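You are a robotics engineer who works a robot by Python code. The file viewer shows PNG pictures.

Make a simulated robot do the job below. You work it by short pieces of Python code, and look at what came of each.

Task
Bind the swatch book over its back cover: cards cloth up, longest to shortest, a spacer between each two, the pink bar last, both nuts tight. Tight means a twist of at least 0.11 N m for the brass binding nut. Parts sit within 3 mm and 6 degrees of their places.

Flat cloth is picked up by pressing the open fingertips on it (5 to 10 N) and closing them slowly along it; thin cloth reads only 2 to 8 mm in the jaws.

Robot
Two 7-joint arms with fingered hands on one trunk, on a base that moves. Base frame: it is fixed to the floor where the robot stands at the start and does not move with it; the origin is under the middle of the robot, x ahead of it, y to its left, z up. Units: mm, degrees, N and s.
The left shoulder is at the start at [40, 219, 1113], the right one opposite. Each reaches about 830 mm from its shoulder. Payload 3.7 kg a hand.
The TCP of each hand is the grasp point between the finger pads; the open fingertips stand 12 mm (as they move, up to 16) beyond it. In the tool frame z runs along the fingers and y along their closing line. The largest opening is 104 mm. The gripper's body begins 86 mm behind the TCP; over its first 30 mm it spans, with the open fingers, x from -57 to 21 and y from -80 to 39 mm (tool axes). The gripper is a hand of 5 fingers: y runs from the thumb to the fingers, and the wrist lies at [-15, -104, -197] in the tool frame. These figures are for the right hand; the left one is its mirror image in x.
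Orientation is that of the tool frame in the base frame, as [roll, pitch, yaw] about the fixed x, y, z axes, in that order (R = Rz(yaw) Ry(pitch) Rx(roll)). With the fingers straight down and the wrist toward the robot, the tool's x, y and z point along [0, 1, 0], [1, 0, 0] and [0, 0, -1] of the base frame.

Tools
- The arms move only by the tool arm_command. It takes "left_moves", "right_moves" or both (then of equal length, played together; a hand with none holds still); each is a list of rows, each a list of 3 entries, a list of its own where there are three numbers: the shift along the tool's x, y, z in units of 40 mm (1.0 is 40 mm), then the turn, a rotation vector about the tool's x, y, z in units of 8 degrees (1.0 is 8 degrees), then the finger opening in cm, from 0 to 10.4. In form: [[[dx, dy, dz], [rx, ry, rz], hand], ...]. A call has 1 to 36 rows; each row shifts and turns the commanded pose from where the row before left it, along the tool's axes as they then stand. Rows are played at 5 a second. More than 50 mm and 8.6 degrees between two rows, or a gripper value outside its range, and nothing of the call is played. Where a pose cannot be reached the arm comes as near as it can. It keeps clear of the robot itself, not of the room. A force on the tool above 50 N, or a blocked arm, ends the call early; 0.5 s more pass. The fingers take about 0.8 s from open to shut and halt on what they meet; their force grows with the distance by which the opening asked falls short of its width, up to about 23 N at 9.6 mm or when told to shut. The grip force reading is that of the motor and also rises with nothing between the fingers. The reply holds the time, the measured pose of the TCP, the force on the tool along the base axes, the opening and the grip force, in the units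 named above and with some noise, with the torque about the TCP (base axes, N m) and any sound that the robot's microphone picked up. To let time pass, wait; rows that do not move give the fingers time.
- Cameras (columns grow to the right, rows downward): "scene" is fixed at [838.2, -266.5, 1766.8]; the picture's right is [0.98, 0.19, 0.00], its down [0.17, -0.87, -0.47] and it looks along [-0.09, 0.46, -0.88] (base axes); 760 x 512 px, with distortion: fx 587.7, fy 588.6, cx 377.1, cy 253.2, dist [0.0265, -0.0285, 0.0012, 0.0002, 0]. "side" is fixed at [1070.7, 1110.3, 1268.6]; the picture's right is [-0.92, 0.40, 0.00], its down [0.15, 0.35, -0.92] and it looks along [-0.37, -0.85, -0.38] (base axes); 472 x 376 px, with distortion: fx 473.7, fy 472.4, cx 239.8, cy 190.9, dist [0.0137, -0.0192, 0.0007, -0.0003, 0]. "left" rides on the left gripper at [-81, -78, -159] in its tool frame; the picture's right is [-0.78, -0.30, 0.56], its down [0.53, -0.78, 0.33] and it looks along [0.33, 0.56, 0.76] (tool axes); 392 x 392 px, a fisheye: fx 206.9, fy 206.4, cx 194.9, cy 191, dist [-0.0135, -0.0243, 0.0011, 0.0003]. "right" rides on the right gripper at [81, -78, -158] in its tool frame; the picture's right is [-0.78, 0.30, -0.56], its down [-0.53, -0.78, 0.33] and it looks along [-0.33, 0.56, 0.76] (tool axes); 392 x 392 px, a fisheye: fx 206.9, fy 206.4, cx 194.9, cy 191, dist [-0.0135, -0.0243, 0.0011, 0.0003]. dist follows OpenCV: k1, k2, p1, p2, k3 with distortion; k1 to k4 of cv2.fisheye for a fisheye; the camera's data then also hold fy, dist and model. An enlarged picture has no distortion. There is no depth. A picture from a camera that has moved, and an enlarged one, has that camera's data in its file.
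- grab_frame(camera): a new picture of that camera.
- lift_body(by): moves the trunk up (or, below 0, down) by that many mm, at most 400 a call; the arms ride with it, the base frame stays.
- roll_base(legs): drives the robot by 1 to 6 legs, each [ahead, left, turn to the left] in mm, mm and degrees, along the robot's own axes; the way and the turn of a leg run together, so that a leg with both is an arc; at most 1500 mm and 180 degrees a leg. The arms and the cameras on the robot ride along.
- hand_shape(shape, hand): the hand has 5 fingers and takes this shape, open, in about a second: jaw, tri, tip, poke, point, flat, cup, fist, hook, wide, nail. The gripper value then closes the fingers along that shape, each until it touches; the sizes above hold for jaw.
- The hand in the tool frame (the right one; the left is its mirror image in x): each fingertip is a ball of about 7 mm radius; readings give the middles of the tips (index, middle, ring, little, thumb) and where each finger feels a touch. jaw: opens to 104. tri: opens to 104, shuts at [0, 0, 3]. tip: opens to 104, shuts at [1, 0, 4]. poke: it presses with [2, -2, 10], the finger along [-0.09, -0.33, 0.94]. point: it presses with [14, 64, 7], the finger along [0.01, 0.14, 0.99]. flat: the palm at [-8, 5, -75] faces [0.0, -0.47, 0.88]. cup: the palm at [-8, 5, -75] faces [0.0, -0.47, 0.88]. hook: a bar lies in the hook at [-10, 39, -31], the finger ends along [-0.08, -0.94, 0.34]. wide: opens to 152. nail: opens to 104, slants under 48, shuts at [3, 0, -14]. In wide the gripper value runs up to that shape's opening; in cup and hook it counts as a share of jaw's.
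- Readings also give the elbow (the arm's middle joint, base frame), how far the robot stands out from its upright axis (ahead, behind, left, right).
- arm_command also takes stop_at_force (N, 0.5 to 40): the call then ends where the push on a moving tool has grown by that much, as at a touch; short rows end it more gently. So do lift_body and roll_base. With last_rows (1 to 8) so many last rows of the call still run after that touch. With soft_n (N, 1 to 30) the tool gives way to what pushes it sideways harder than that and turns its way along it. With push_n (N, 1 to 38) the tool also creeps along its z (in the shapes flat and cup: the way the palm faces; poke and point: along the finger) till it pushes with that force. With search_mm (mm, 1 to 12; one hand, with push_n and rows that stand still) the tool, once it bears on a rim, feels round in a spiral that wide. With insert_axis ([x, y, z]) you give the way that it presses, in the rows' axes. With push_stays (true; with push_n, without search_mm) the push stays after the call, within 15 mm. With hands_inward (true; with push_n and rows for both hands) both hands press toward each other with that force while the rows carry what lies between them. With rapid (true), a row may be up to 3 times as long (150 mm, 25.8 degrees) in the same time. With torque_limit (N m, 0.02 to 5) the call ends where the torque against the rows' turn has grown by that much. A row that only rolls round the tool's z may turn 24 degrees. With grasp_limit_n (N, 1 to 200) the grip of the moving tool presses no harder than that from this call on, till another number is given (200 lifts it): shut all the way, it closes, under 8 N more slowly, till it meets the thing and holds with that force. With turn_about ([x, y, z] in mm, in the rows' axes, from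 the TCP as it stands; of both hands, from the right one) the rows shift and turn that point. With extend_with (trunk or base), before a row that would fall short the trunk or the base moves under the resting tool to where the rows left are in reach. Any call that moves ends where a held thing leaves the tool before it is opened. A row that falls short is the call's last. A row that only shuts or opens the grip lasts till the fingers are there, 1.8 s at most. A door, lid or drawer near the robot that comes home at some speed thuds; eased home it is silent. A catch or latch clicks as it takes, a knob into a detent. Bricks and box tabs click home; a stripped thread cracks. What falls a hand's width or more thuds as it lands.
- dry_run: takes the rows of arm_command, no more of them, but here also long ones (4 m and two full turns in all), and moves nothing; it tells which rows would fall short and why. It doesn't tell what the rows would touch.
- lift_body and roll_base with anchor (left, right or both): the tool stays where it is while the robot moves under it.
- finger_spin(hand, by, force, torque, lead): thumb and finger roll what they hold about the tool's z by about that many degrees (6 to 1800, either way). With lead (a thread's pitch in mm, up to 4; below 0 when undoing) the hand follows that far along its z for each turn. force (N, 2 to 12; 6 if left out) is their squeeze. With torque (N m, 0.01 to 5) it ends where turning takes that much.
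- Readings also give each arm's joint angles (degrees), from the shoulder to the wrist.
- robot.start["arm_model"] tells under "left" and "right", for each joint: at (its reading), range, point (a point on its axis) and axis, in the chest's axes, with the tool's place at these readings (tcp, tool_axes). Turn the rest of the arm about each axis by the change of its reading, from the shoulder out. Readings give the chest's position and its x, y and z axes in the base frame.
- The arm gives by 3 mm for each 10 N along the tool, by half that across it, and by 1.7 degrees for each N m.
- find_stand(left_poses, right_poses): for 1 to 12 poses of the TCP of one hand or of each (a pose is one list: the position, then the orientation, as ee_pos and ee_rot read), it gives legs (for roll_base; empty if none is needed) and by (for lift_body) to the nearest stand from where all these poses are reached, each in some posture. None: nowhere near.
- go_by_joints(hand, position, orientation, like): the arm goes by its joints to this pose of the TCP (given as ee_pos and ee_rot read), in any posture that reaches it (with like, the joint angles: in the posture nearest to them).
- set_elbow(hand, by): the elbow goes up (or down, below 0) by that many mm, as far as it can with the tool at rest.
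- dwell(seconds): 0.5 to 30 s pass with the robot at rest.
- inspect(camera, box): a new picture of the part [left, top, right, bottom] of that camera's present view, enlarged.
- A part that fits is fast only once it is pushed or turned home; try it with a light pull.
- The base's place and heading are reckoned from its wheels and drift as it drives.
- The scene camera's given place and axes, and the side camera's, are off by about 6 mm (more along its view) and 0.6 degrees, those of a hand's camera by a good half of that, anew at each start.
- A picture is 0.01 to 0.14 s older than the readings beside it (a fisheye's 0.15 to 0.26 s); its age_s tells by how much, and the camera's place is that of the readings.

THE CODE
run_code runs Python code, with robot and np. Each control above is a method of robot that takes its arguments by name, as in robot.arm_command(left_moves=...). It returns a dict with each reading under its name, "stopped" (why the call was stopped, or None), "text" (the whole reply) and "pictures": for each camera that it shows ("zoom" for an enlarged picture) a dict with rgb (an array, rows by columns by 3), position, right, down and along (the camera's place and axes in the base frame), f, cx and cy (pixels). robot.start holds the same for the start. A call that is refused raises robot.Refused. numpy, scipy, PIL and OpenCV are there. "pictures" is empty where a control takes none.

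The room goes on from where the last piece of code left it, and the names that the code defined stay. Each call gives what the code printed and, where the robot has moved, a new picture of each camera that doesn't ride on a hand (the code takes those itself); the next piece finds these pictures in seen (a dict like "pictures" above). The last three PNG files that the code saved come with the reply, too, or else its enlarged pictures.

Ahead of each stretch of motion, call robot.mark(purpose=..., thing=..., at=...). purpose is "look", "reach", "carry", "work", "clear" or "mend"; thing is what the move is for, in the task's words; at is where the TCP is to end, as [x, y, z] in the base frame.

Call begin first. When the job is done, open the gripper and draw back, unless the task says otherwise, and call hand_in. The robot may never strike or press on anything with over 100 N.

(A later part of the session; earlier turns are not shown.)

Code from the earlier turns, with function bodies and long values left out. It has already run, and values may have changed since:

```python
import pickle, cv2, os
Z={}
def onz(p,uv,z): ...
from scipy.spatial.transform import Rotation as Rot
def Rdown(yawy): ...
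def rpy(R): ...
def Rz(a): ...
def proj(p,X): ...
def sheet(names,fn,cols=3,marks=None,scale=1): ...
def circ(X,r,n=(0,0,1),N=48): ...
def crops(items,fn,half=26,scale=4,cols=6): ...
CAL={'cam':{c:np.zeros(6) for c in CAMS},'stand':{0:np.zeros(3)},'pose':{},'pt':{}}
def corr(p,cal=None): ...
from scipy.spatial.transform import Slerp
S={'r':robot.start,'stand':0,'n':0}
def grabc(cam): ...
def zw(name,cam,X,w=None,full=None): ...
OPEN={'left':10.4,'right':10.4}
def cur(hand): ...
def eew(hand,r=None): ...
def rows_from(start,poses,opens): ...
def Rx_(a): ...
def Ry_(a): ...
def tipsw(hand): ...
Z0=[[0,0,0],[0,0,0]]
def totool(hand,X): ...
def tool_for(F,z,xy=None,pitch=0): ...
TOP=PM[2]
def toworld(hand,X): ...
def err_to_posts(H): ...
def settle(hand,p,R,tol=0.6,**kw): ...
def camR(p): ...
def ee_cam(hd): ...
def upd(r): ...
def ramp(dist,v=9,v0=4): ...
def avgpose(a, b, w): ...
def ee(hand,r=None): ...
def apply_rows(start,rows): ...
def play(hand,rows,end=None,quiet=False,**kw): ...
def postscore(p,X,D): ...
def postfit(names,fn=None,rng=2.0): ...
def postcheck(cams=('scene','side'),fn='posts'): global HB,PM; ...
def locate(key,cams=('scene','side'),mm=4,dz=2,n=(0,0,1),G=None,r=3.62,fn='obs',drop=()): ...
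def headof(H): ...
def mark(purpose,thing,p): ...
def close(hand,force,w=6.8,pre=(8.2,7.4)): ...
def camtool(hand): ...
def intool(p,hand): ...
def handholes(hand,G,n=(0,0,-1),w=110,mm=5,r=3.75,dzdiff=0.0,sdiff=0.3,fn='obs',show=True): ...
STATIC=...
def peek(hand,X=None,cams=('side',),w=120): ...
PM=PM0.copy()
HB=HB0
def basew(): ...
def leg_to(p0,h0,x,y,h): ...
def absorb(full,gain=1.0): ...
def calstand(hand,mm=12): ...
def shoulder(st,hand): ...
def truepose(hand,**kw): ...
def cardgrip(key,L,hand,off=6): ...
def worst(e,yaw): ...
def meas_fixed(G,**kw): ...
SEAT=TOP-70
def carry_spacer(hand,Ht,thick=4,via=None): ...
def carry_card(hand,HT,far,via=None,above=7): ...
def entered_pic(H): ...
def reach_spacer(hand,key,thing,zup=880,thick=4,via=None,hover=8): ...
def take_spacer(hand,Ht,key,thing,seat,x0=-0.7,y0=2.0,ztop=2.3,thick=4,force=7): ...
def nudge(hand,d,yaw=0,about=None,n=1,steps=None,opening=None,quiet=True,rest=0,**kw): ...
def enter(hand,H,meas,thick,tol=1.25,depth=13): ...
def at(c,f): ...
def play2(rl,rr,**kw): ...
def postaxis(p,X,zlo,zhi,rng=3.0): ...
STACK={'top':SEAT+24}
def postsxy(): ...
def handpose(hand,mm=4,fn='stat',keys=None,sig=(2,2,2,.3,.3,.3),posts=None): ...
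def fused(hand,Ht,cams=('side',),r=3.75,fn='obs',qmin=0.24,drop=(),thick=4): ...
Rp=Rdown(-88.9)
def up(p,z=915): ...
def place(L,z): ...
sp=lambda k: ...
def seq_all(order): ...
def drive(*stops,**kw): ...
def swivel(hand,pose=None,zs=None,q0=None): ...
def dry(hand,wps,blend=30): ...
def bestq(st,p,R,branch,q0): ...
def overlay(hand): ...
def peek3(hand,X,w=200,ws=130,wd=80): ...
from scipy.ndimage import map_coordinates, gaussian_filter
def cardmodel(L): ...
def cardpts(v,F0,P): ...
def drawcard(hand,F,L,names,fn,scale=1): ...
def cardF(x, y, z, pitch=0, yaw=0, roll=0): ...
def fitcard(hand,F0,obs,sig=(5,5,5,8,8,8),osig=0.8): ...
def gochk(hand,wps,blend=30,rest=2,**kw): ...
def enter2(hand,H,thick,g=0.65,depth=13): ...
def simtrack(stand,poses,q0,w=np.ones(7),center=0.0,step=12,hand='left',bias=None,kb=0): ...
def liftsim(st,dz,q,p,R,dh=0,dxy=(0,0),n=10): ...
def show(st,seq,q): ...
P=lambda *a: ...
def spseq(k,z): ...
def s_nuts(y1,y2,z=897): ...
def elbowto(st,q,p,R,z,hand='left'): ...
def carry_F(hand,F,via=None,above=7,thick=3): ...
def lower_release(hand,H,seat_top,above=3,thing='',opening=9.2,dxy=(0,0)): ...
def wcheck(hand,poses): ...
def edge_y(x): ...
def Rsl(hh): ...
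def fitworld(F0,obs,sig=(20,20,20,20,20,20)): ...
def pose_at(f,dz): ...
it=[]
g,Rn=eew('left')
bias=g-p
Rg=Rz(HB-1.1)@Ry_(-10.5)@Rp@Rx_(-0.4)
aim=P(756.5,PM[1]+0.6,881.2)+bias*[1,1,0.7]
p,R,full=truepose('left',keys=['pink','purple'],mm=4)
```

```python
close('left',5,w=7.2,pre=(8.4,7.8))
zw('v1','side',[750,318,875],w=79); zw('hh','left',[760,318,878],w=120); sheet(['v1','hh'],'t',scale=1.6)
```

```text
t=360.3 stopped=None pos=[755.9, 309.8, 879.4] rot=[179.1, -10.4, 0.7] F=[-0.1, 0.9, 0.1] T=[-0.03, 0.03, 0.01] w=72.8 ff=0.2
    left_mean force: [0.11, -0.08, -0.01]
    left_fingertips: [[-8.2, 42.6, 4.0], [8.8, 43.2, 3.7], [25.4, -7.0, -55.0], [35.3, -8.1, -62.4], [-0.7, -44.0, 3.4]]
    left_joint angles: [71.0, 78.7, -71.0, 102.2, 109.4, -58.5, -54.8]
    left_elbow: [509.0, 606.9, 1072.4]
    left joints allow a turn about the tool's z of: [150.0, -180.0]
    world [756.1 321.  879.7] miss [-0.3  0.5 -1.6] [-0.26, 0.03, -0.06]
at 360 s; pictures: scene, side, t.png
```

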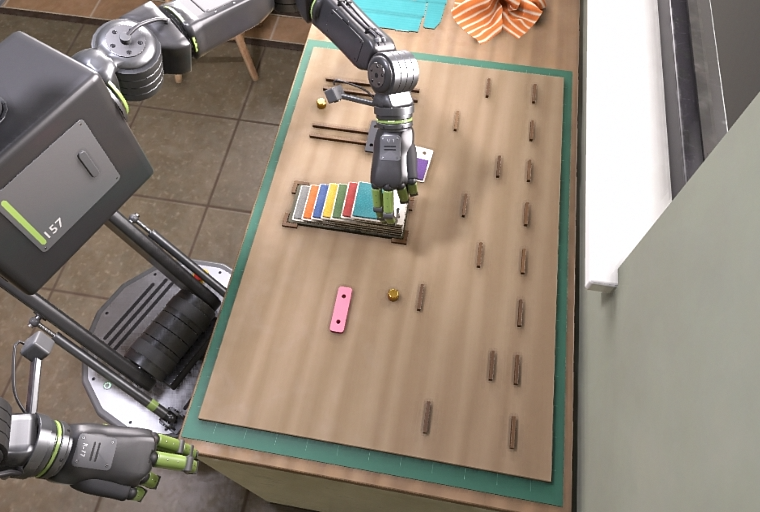

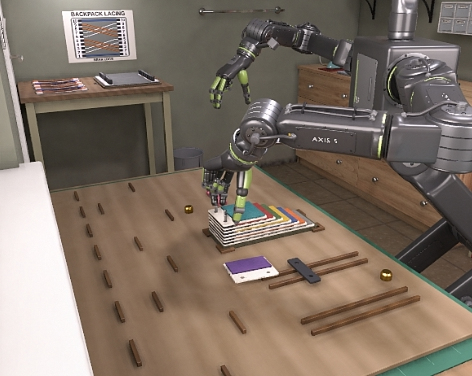

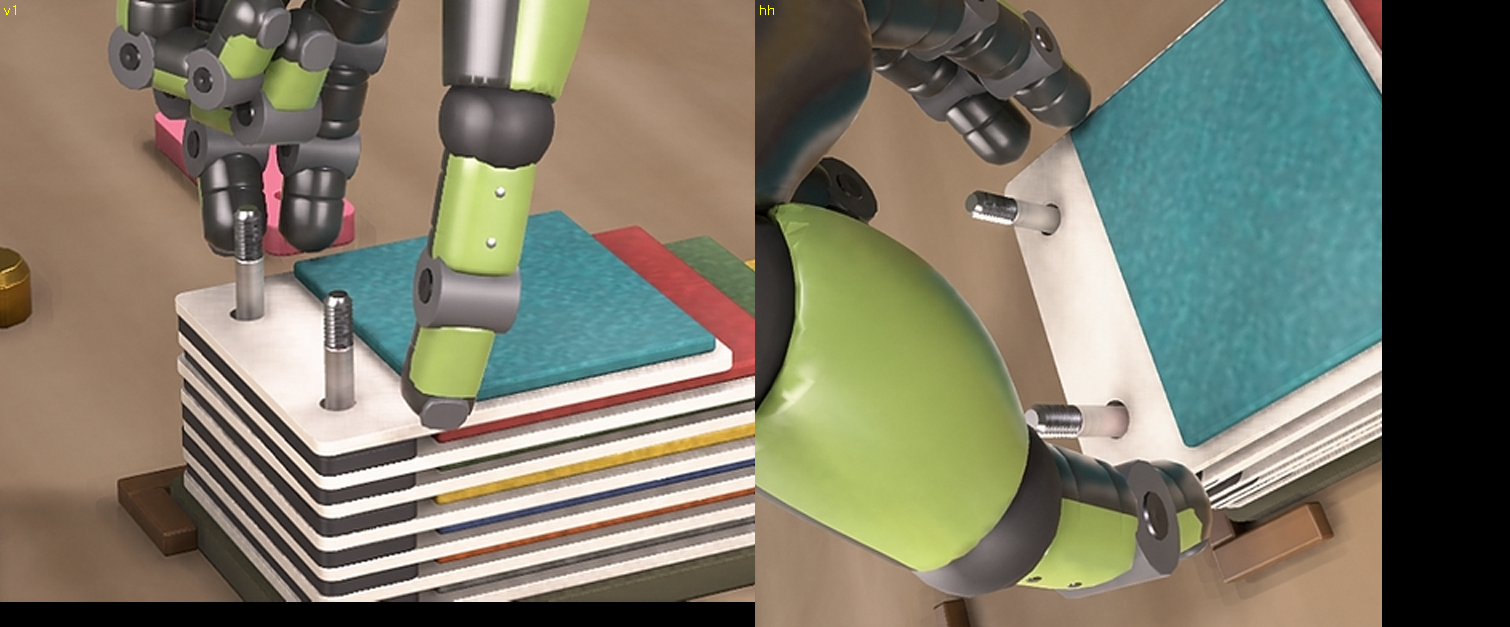

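```python
STACK['top']=SEAT+45
Ht,Gt=reach_spacer('left','B3','seventh spacer',zup=906); peek('left'); print(S['r']['left_joint angles'],S['r']['left_elbow'])
postcheck(cams=('scene',)); print(PM,HB)
```

```text
wrist dist 414..453 ik err 0.0 margin 32 elbow z min 1073 q end [ 64.  98. -80.  92. 132. -68. -86.]
hand cam holes (tool) [[1.73, -25.3, 10.99], [1.66, 22.7, 11.44]] sd [0.31, 0.22, 0.6, 0.27, 0.24, 0.54]
by readings [[0.8929441008317229, -22.881700567870002, 9.895653113219707], [0.9120815138187247, 25.128634693315394, 10.34898722061528]]
[61.9, 98.0, -77.4, 92.5, 132.4, -67.8, -86.6] [423.6, 652.2, 1107.1]
posts moved [[1.0, -0.7], [0.9, -0.8]]
[769.8 317.7 889.6] 1.025707426248161
at 363 s; pictures: scene, side, obs.png, t.png, posts.png
```

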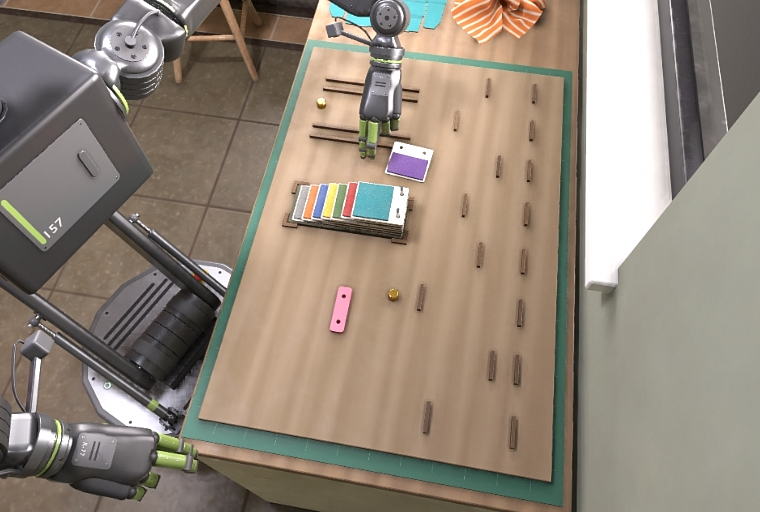

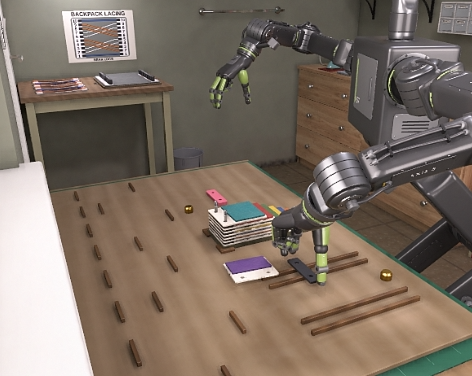

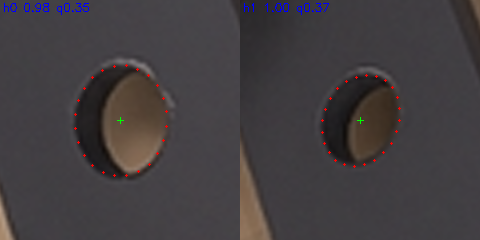

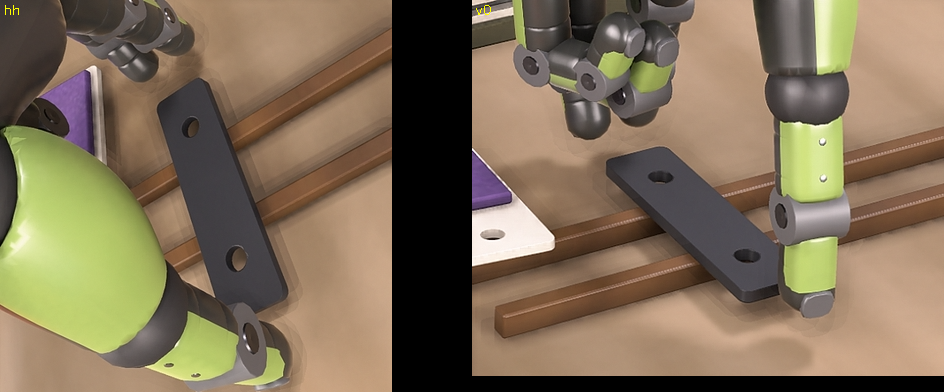

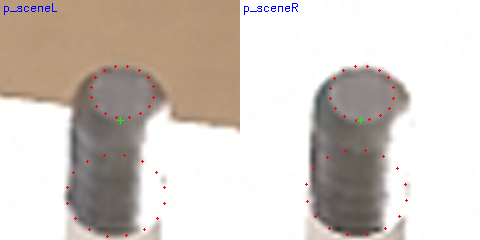

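```python
postcheck(fn=None); print(PM,HB)
Ht=take_spacer('left',Ht,'B3','seventh spacer',SEAT+49,x0=0.6); peek('left')
```

```text
posts moved [[0.9, -0.7], [0.9, -0.9]]
[769.8 317.6 889.6] 1.142497361363894
t=365.9 stopped=None pos=[686.9, 490.7, 825.4] rot=[179.3, 0.0, 0.4] F=[0.3, 1.0, -0.4] T=[0.02, -0.01, 0.01] w=79.7 ff=7.2
    left_mean force: [0.14, 0.05, 0.06]
    left_fingertips: [[-8.2, 44.3, 4.5], [8.8, 45.5, 4.3], [25.0, -6.8, -63.0], [36.5, -6.8, -68.3], [-0.7, -45.8, 4.3]]
    left_touch: [[-8.4, 38.9, 4.4], [8.9, 38.4, 4.1], -, -, [0.0, -39.6, 2.6]]
    left_joint angles: [61.2, 97.5, -78.4, 91.5, 132.9, -66.9, -88.2]
    left_elbow: [425.4, 650.0, 1103.5]
    left joints allow a turn about the tool's z of: [120.0, -50.0]
    world [685.8 501.5 824.8] miss [-0.   0.4  0. ] [-0.14, -0.02, -0.04]
t=367.3 stopped=None pos=[687.4, 487.6, 848.1] rot=[179.4, 0.1, 0.3] F=[0.4, 0.4, 0.3] T=[-0.03, 0.0, 0.03] w=79.6 ff=7.4
    left_fingertips: [[-8.2, 44.3, 4.5], [8.8, 45.5, 4.3], [24.5, -4.6, -65.6], [36.6, -4.6, -69.7], [-0.7, -45.8, 4.3]]
    left_touch: [[-8.3, 39.3, 4.4], [9.4, 38.7, 4.2], -, -, [-0.2, -40.6, 2.3]]
    left_joint angles: [62.4, 98.4, -75.4, 92.4, 132.0, -70.0, -85.3]
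    left_elbow: [421.4, 655.2, 1107.8]
    left joints allow a turn about the tool's z of: [120.0, -60.0]
    world [686.4 499.6 846.9] miss [ 0.5 -1.6  0.1] [-0.12, 0.03, -0.09]
hand cam holes (tool) [[1.15, -23.89, 0.79], [0.43, 24.1, 0.79]] sd [0.41, 0.28, 0.77, 0.29, 0.29, 0.56]
at 367 s; pictures: scene, side, obs.png, t.png
```

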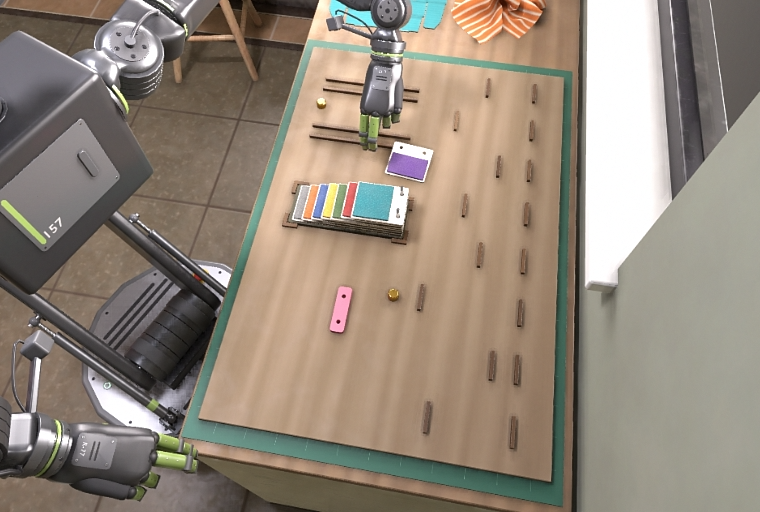

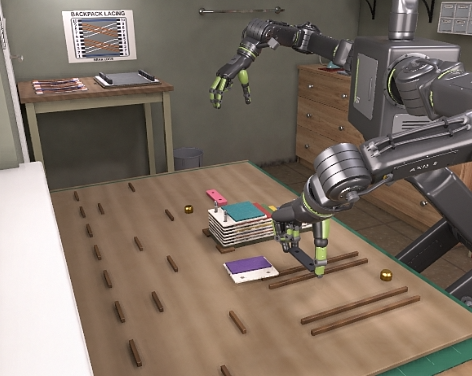

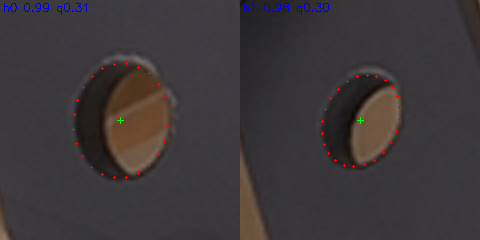

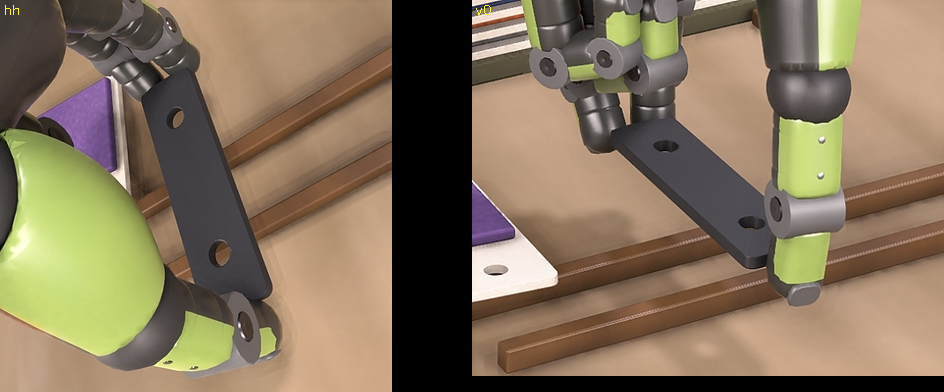

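```python
CAL['stand'][S['stand']][1]-=2.0
carry_spacer('left',Ht); print(S['r']['left_joint angles'],S['r']['left_elbow'])
H=fused('left',Ht,drop={('v0',0)}); err_to_posts(H)
```

```text
wrist dist 445..462 ik err 0.0 margin 33 elbow z min 1062 q end [ 72.  70. -66.  89. 113. -73. -52.]
[72.3, 70.7, -66.0, 89.8, 112.6, -73.3, -52.1] [540.1, 580.4, 1067.0]
  post 0 offset 0.25 q 0.19
  post 1 offset 0.45 q 0.22
hand pose fix [-0.63, 0.48, 1.43, -0.08, -0.01, 0.1] n 2 2 ['pink'] rms 0.16
hand camera alone [[769.27, 341.67, 899.21], [769.83, 293.67, 899.12]] [('hh', 0), ('hh', 1), ('v0', 1)]
holes [[769.7, 341.42, 898.41], [770.11, 293.41, 898.84]] n 3 res px [-0.0, -0.0, -0.4, -0.1, 0.4, 0.3] sd [0.29, 0.14, 0.54, 0.07, 0.11, 0.11]
holes minus posts: dx 0.14 dy -0.22 dz 9.07 yaw -0.65, height diff 0.43
at 371 s; pictures: scene, side, stat.png, obs.png, t.png
```

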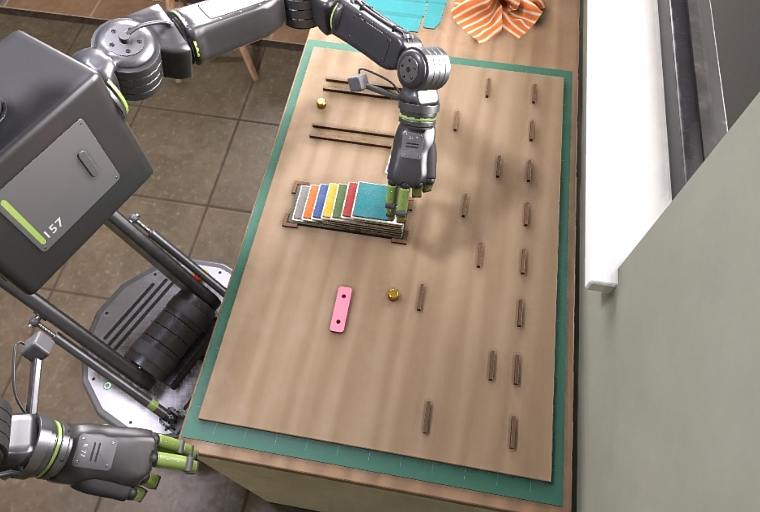

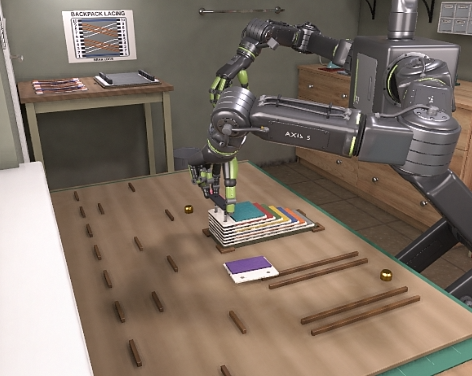

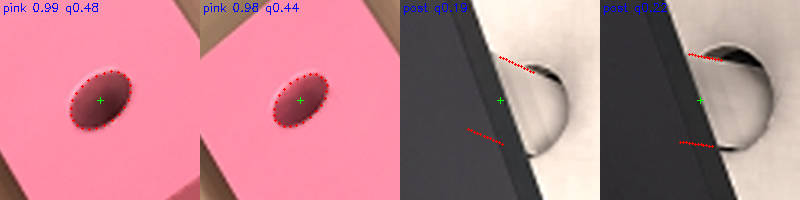

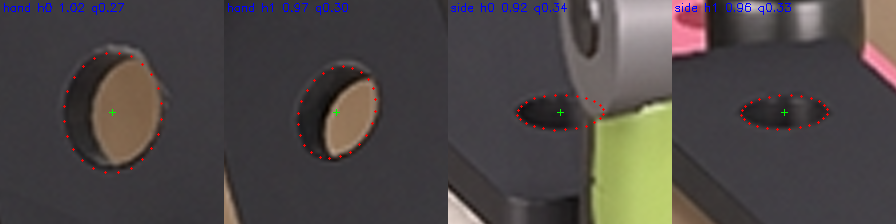

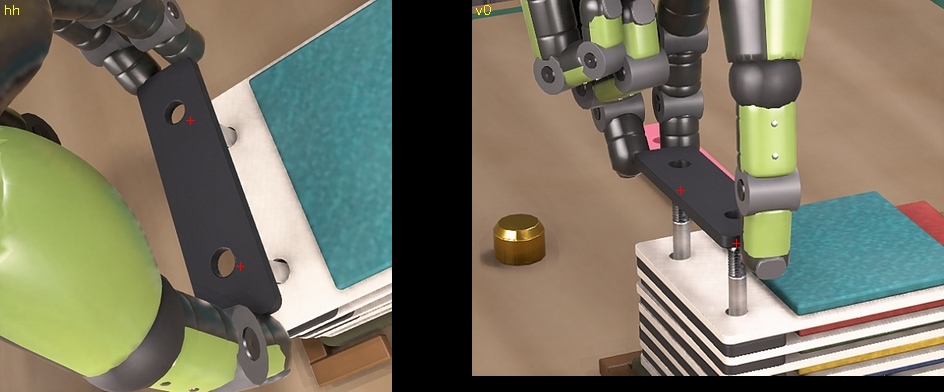

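```python
r,H=enter2('left',H,4,g=0.6,depth=15.5); peek('left')
```

```text
holes minus posts: dx 0.14 dy -0.22 dz 9.07 yaw -0.65, height diff 0.43
t=372.5 stopped=None pos=[767.7, 308.1, 880.5] rot=[180.0, 0.0, 1.8] F=[-0.1, 0.6, 3.2] T=[-0.02, -0.01, -0.04] w=76.4 ff=7.2
    left_fingertips: [[-9.3, 45.4, 4.2], [8.8, 45.5, 4.3], [25.4, -3.9, -65.2], [37.1, -5.1, -71.3], [-0.8, -46.7, 3.1]]
    left_touch: [[-8.9, 38.6, 2.6], [9.0, 38.9, 3.2], -, -, [-1.6, -41.0, 2.2]]
    left_joint angles: [69.8, 71.0, -66.4, 89.9, 112.4, -70.7, -53.2]
    left_elbow: [540.3, 583.1, 1060.4]
    left joints allow a turn about the tool's z of: [130.0, -200.0]
    world [768.8 318.3 880.7] miss [-0.2  0.5  1.1] [0.02, -0.01, -0.08]
at 373 s; pictures: scene, side, t.png
```

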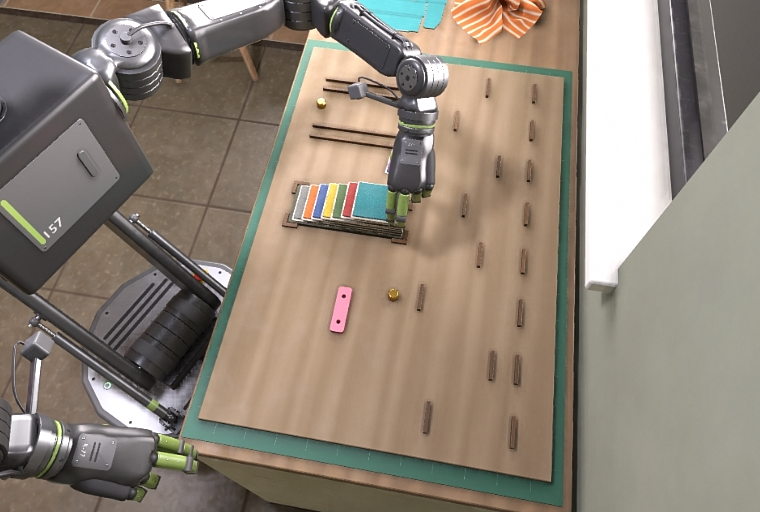

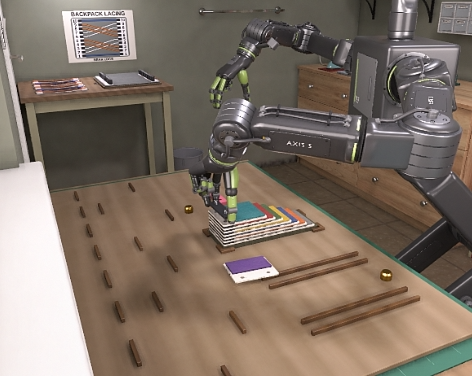

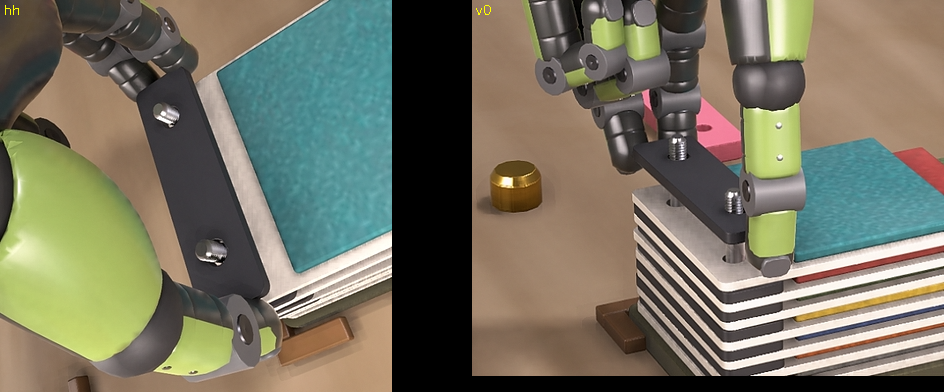

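```python
def rimfit(p,X,r=3.7,n=(0,0,1),rp=3.1,search=1.6,ztop=None):
    """rim of a hole with a post in it: only the arc not hidden by the post counts. Returns the offset in the plane z=X[2]"""
    g=np.log(p['rgb'].astype(float).mean(2)+12); gx=gaussian_filter(g,0.8,order=(0,1)); gy=gaussian_filter(g,0.8,order=(1,0))
    a_=proj(p,X); b_=proj(p,np.r_[X[:2],TOP]); ppm=p['f']/((X-p['position'])@p['along']); best=(-1,)
    for dx in np.arange(-search,search+.01,.1):
        for dy in np.arange(-search,search+.01,.1):
            E=proj(p,circ(X+[dx,dy,0],r,n,N=48)); Tn=np.roll(E,-1,0)-np.roll(E,1,0); Nn=np.column_stack([Tn[:,1],-Tn[:,0]]); Nn/=np.linalg.norm(Nn,axis=1)[:,None]
            if (Nn*(E-E.mean(0))).sum()<0: Nn=-Nn
            ab=(b_-a_)/np.linalg.norm(b_-a_); t=(E-a_)@ab; s=np.abs((E-a_)@[ab[1],-ab[0]]); vis=(t<0)|(s>rp*ppm)
            v=map_coordinates(gx,[E[:,1],E[:,0]],order=1)*Nn[:,0]+map_coordinates(gy,[E[:,1],E[:,0]],order=1)*Nn[:,1]
            sc=(np.sqrt(np.maximum(v,0))*vis).sum()/48
            if sc>best[0]: best=(sc,dx,dy,E[vis])
    return best
def gaps(hand,z,cams=('side',),fn='obs',keys=('pink',),r=3.7):
    it=[]; full=handpose(hand,keys=list(keys),fn=None) if keys else grabc(hand)
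    for c in (hand,)+tuple(cams):
        for j,X in enumerate(postsxy()):
            X=np.r_[X[:2],z]; pz=corr(zw('g',c,X,w=40 if c==hand else None,full=full if c==hand else None))
            sc,dx,dy,E=rimfit(pz,X,r=r); print(c,j,X[:2],'offset %.1f %.1f q %.2f'%(dx,dy,sc))
            k=4 if c==hand else 1; E2=np.vstack([E,proj(pz,circ(np.r_[X[:2],TOP],1.9,N=24))])
            if c==hand:
                pz=dict(pz); pz['rgb']=cv2.resize(pz['rgb'],None,fx=.4,fy=.4,interpolation=cv2.INTER_AREA); it.append((f'{c}{j}',pz,(proj(corr(Z['g']),X+[0,0,2])+.5)*.4-.5,(E2+.5)*.4-.5))
            else: it.append((f'{c}{j}',pz,proj(pz,X+[0,0,2]),E2))
    crops(it,fn,half=28,scale=6,cols=4)
gaps('left',882.4)
```

```text
hand pose fix [-0.22, -0.47, 0.46, -0.09, 0.02, 0.1] n 2 0 ['pink'] rms 0.08
left 0 [770.2 293.6] offset -0.5 1.1 q 0.15
left 1 [769.3 341.6] offset -1.0 0.4 q 0.22
side 0 [770.2 293.6] offset 0.1 0.6 q 0.24
side 1 [769.3 341.6] offset 0.5 1.3 q 0.18
at 373 s; pictures: obs.png
```

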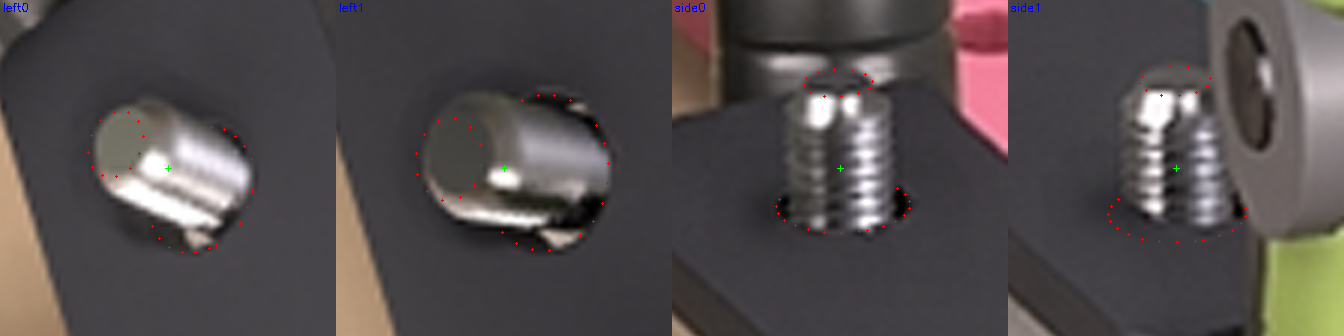

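```python
p0,R0=cur('left'); Rs=Rz(-CAL['stand'][S['stand']][2])
ps=[(p0+Rs@P(0,-0.7,1.2),R0),(p0+Rs@P(0,-0.8,0),R0),(p0+Rs@P(0,-0.9,-2),R0),(p0+Rs@P(0,-0.9,-4.5),R0)]
r=play('left',rows_from((p0,R0),ps,[OPEN['left']]*4)+[Z0+[OPEN['left']]]*2,stop_at_force=3); peek('left')
```

```text
t=373.9 stopped=None pos=[767.9, 307.9, 876.7] rot=[-179.9, 0.0, 1.8] F=[0.0, 0.7, 0.4] T=[0.03, -0.01, 0.0] w=79.0 ff=7.8
    left_mean force: [-0.01, -0.38, 0.06]
    left_fingertips: [[-8.4, 45.0, 4.8], [8.8, 45.5, 4.3], [25.4, -3.9, -65.2], [37.1, -5.1, -71.3], [-0.6, -45.9, 3.4]]
    left_touch: [[-7.6, 39.2, 3.4], [9.3, 39.4, 3.5], -, -, [0.2, -39.1, 1.8]]
    left_joint angles: [69.2, 70.8, -66.6, 89.9, 112.1, -70.0, -53.4]
    left_elbow: [539.1, 580.9, 1057.9]
    left joints allow a turn about the tool's z of: [130.0, -200.0]
    world [769.  317.8 875.1] miss [ 0.1  0.9 -0.1] [0.1, 0.02, -0.06]
at 374 s; pictures: scene, side, t.png
```

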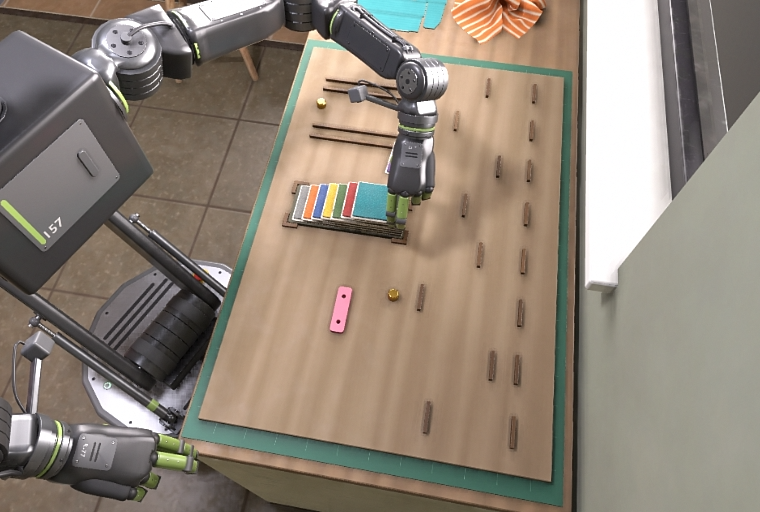

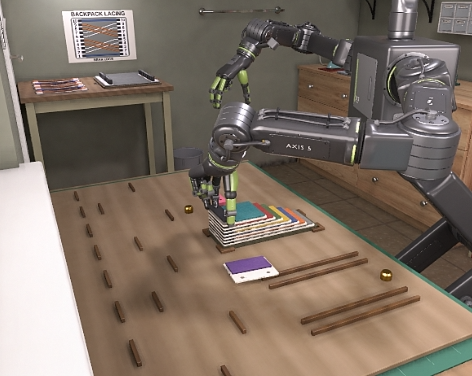

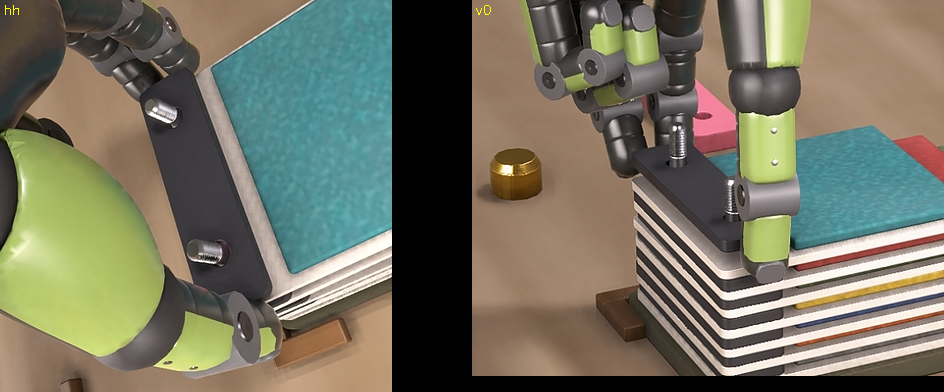

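```python
H=np.array([np.r_[X[:2],874.6] for X in postsxy()])
lower_release('left',H,SEAT+49,above=2.5,thing='seventh spacer'); STACK['top']=SEAT+49
zw('v1','side',[767,452,820],w=79); zw('hh','left',[767,452,820],w=110)
Hh=STATIC['purple']; Fp=(Hh.mean(0),Rz(84.4)@Ry_(-7)@Rx_(0.7))
def drawworld(F,L,names,fn,scale=1):
    Pm=np.vstack([np.linspace(a,b,7) for a,b in cardmodel(L).values()]+[[[0,24,0],[0,-24,0]]])@F[1].T+F[0]
    for n in names:
        im=cv2.resize(np.ascontiguousarray(Z[n]['rgb']),None,fx=scale,fy=scale,interpolation=cv2.INTER_CUBIC)
        for u in proj(corr(Z[n]),Pm): cv2.circle(im,(int(round((u[0]+.5)*scale-.5)),int(round((u[1]+.5)*scale-.5))),1,(255,0,0),-1)
        Z['_'+n]={'rgb':im}
    sheet(['_'+n for n in names],fn,cols=2)
drawworld(Fp,77,['v1','hh'],'t',scale=1.6)
```

```text
t=374.6 stopped=None pos=[769.3, 309.0, 871.6] rot=[-179.9, 0.0, 1.8] F=[-0.6, 0.0, 0.3] T=[-0.04, 0.0, -0.03] w=79.0 ff=7.1
    left_fingertips: [[-8.4, 45.0, 4.8], [8.8, 45.5, 4.3], [25.4, -3.9, -65.2], [37.1, -5.1, -71.3], [-0.6, -45.9, 3.4]]
    left_touch: [[-7.7, 40.2, 4.2], [9.1, 39.9, 4.2], -, -, [0.0, -40.1, 2.2]]
    left_joint angles: [68.7, 70.8, -66.7, 89.8, 112.1, -69.5, -53.8]
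    left_elbow: [539.4, 582.1, 1056.9]
    left joints allow a turn about the tool's z of: [130.0, -200.0]
    world [769.9 318.4 871. ] miss [ 1.   1.4 -0.6] [0.07, -0.06, -0.09]
at 376 s; pictures: scene, side, t1.png, t.png
```

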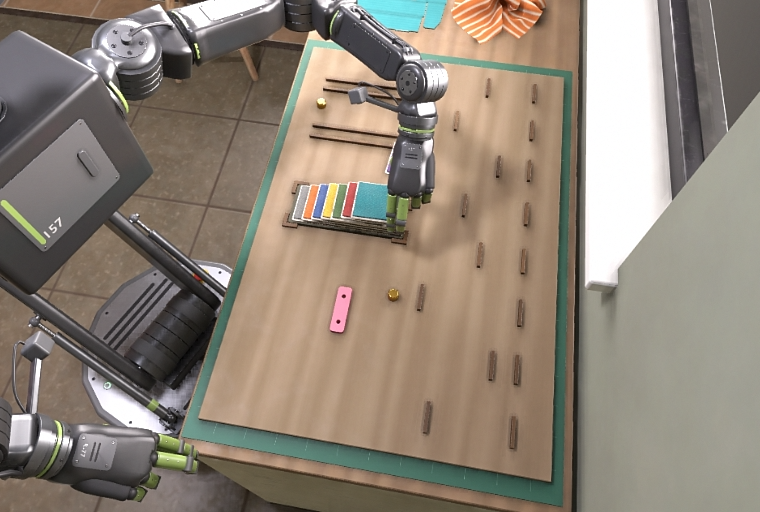

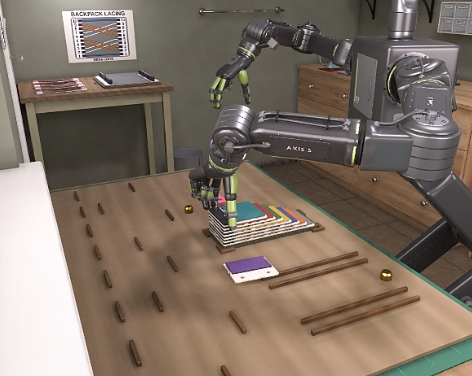

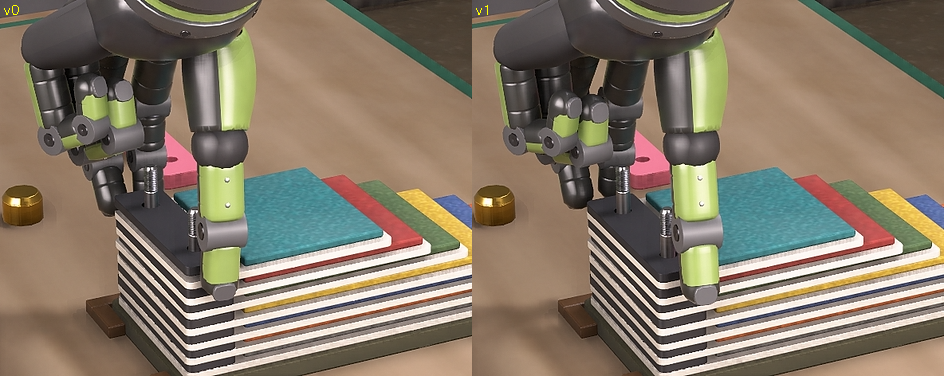

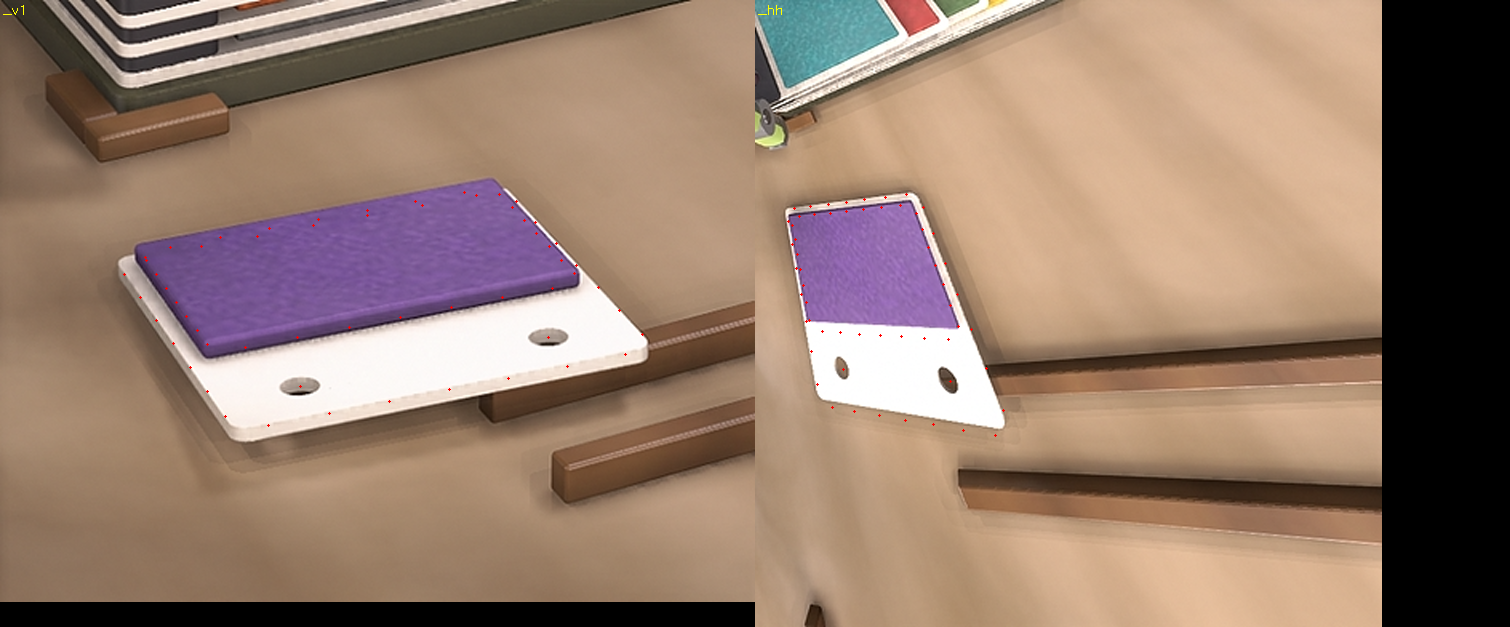

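```python
ph=corr(Z['hh']); ps_=corr(Z['v1'])
print('rail by hand cam',[onz(ph,P((u-755)/1.6,v/1.6),z).round(1).tolist() for u,v,z in[(1000,366,812),(1000,378,820),(1000,394,820),(1200,349,812)]])
print('rail by side',[onz(ps_,P(u/1.6,v/1.6),z).round(1).tolist() for u,v,z in[(700,315,820),(700,326,820),(700,355,812),(494,422,812)]])
print(Hh)
Rc=Rz(84.4)@Ry_(-6.9)@Rx_(0.7); o=Hh.mean(0)
for s in(13,15,17,20):
    c=o+Rc@P(-s,0,-1.5); print(s,'thumb',(c+Rc@P(0,47,0)).round(1),'open',(c+Rc@P(0,54,0)).round(1),'index',(c+Rc@P(-9,-47,0)).round(1),'middle',(c+Rc@P(9,-47,0)).round(1))
```

```text
rail by hand cam [[725.7, 481.4, 812.0], [726.4, 481.2, 820.0], [729.3, 485.5, 820.0], [659.9, 479.4, 812.0]]
rail by side [[714.4, 481.1, 820.0], [716.2, 484.4, 820.0], [714.7, 482.1, 812.0], [759.6, 486.5, 812.0]]
[[745.7 480.3 823. ]
 [793.4 475.6 822.4]]
13 thumb [721.5 469.8 820.2] open [714.6 470.5 820.3] index [814.2 451.9 818. ] middle [816.  469.7 820.2]
15 thumb [721.3 467.9 820. ] open [714.4 468.5 820.1] index [814.  449.9 817.8] middle [815.8 467.7 819.9]
17 thumb [721.1 465.9 819.7] open [714.2 466.6 819.8] index [813.8 448.  817.5] middle [815.6 465.7 819.7]
20 thumb [720.8 462.9 819.4] open [713.9 463.6 819.5] index [813.5 445.  817.2] middle [815.3 462.8 819.3]
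at 376 s; pictures: none, as the robot has not moved
```

```python
c=o+Rc@P(-13.5,0,-1.5); Rg=Rz(84.4)@Ry_(-4)@Rdown(-90)@Rx_(-0.2); aim=c-Rg@P(0,1.0,3.8); print(c,aim)
mark('reach','purple card',aim); g,Rn=eew('left')
Rm=Slerp([0,1],Rot.from_matrix([Rn,Rg]))(0.5).as_matrix()
gochk('left',[(g+[0,2,38],Rn,9.2,18),(P(768,400,912),Rm,9.2,25),(aim+[0,-6,40],Rg,9.2,25),(aim+[0,0,10],Rg,9.2,10)],blend=25)
Gt=totool('left',Hh); Ht,f,q=handholes('left',Gt,dzdiff=Gt[1,2]-Gt[0,2],sdiff=0.15,mm=5,r=3.62,n=eew('left')[1].T@Rc[:,2]); print('by readings',Gt.round(2).tolist())
peek3('left',aim,w=150)
```

```text
[768.3 464.8 819.6] [767.2 464.7 823.4]
wrist dist 362..464 ik err 0.0 margin 29 elbow z min 1059 q end [ 62.  94. -76. 114.  55. -51.  49.]
t=380.3 stopped=None pos=[767.3, 454.7, 834.4] rot=[179.9, -3.9, 83.9] F=[-0.2, -0.2, -1.3] T=[0.0, -0.01, 0.02] w=93.6 ff=0.0
    left_mean force: [-0.08, 0.3, 0.11]
    left_fingertips: [[-7.7, 52.7, 3.7], [9.2, 52.0, 3.1], [25.4, -7.4, -55.2], [35.5, -8.4, -61.6], [-0.1, -53.9, 2.3]]
    left_joint angles: [59.0, 94.5, -71.9, 115.0, 55.8, -52.1, 49.0]
    left_elbow: [439.8, 647.1, 1098.0]
    left joints allow a turn about the tool's z of: [190.0, -130.0]
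    world [766.2 464.8 834. ] miss [-1.1  0.1  0.6] [-0.04, 0.14, -0.15]
hand cam holes (tool) [[12.63, -21.36, 11.51], [12.86, 26.63, 12.19]] sd [0.37, 0.25, 0.64, 0.32, 0.27, 0.58]
by readings [[12.63, -21.95, 11.83], [12.71, 26.03, 12.52]]
at 380 s; pictures: scene, side, obs.png, t1.png, t.png
```

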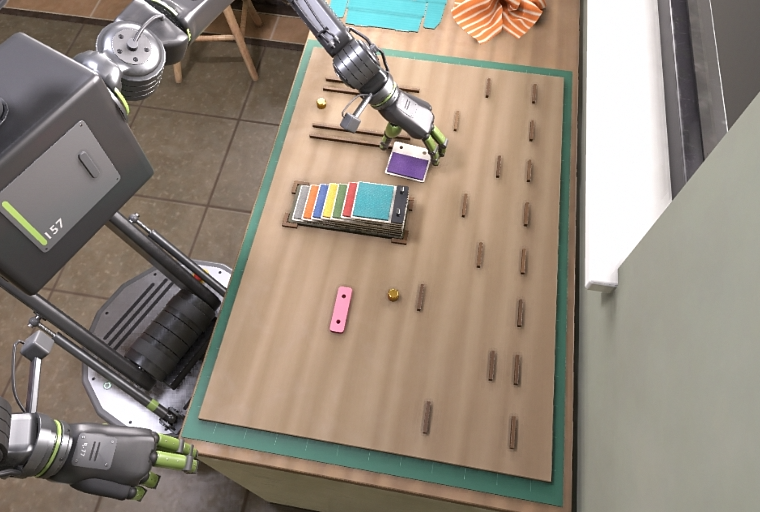

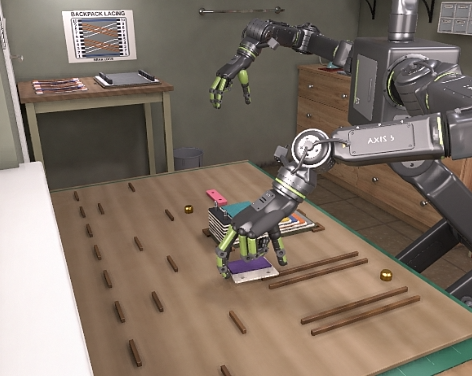

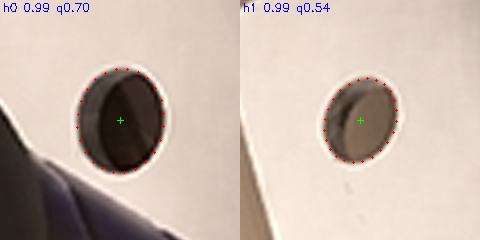

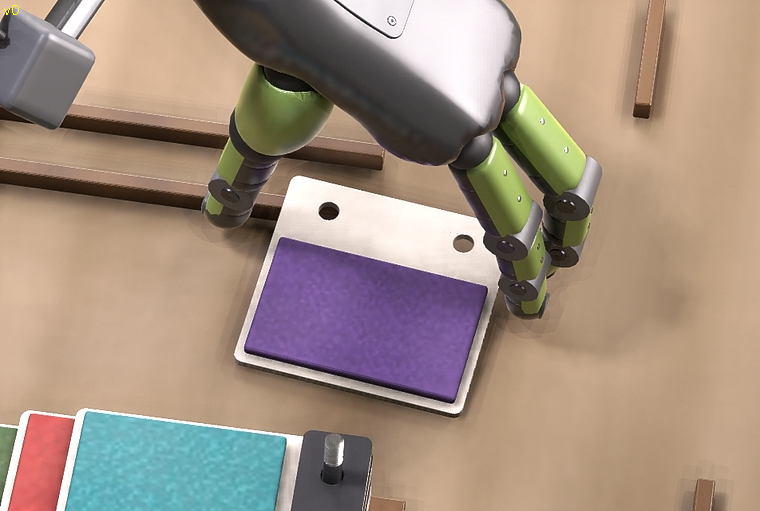

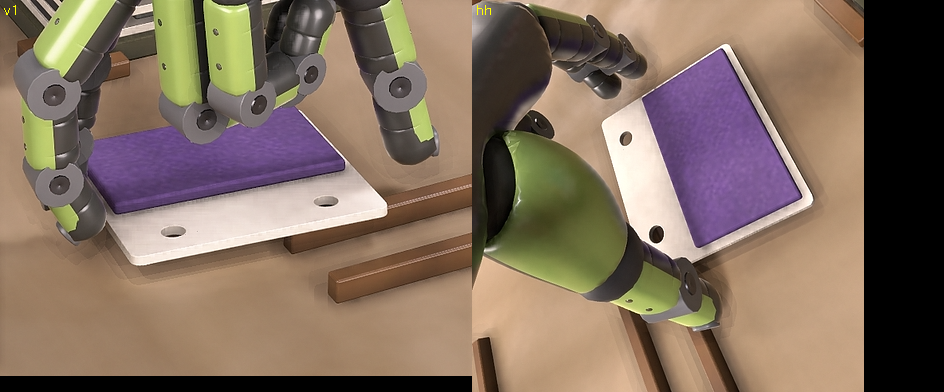

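```python
m=(Ht.mean(0)+Gt.mean(0))/2; dt=m-P(13.3,1.0,1.75); d=eew('left')[1]@dt; print(d)
r=nudge('left',d,steps=[.35,.7,.9,1],opening=8.8,stop_at_force=2.5,quiet=False)
close('left',10,pre=(8.2,7.4)); print(tipsw('left'))
peek('left',w=150)
```

```text
[  1.4  -0.  -10.3]
t=381.6 stopped=None pos=[767.0, 454.3, 823.8] rot=[179.9, -3.9, 83.8] F=[-0.1, -0.7, 0.6] T=[0.0, -0.09, -0.02] w=85.9 ff=0.0
    left_fingertips: [[-8.2, 51.9, 4.8], [9.8, 51.0, 3.8], [25.4, -7.4, -55.2], [35.5, -8.4, -61.6], [-0.2, -52.6, 2.9]]
    left_touch: [-, [3.4, 51.6, 11.5], -, -, -]
    left_joint angles: [58.0, 93.7, -72.8, 114.2, 54.1, -50.7, 50.2]
    left_elbow: [443.2, 644.3, 1094.7]
    left joints allow a turn about the tool's z of: [190.0, -130.0]
    world [766.8 464.1 823.2] miss [-1.6 -0.6 -0. ] [-0.01, 0.09, -0.13]
t=383.6 stopped=None pos=[767.1, 454.5, 824.2] rot=[179.7, -3.9, 83.7] F=[0.8, 0.3, 2.6] T=[-0.01, -0.12, 0.0] w=78.1 ff=10.5
    left_mean force: [0.38, 0.06, 1.96]
    left_fingertips: [[-8.9, 47.1, 5.0], [9.4, 46.3, 4.5], [24.8, -7.2, -63.1], [36.4, -7.3, -67.8], [0.7, -44.0, 3.7]]
    left_touch: [[-8.9, 45.8, 7.7], [9.9, 41.9, 3.8], -, -, [-0.4, -38.8, 4.1]]
    left_joint angles: [58.0, 93.8, -72.8, 114.3, 53.9, -50.5, 50.4]
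    left_elbow: [442.9, 643.4, 1095.2]
    left joints allow a turn about the tool's z of: [190.0, -130.0]
    world [766.9 464.2 823.6] miss [-1.3 -0.3  0.4] [-0.05, -0.09, -0.14]
[[812.9 451.  818.2]
 [814.  469.2 819.9]
 [761.5 485.3 888.2]
 [762.5 496.5 893.7]
 [723.3 469.6 819.7]]
at 384 s; pictures: scene, side, t.png
```

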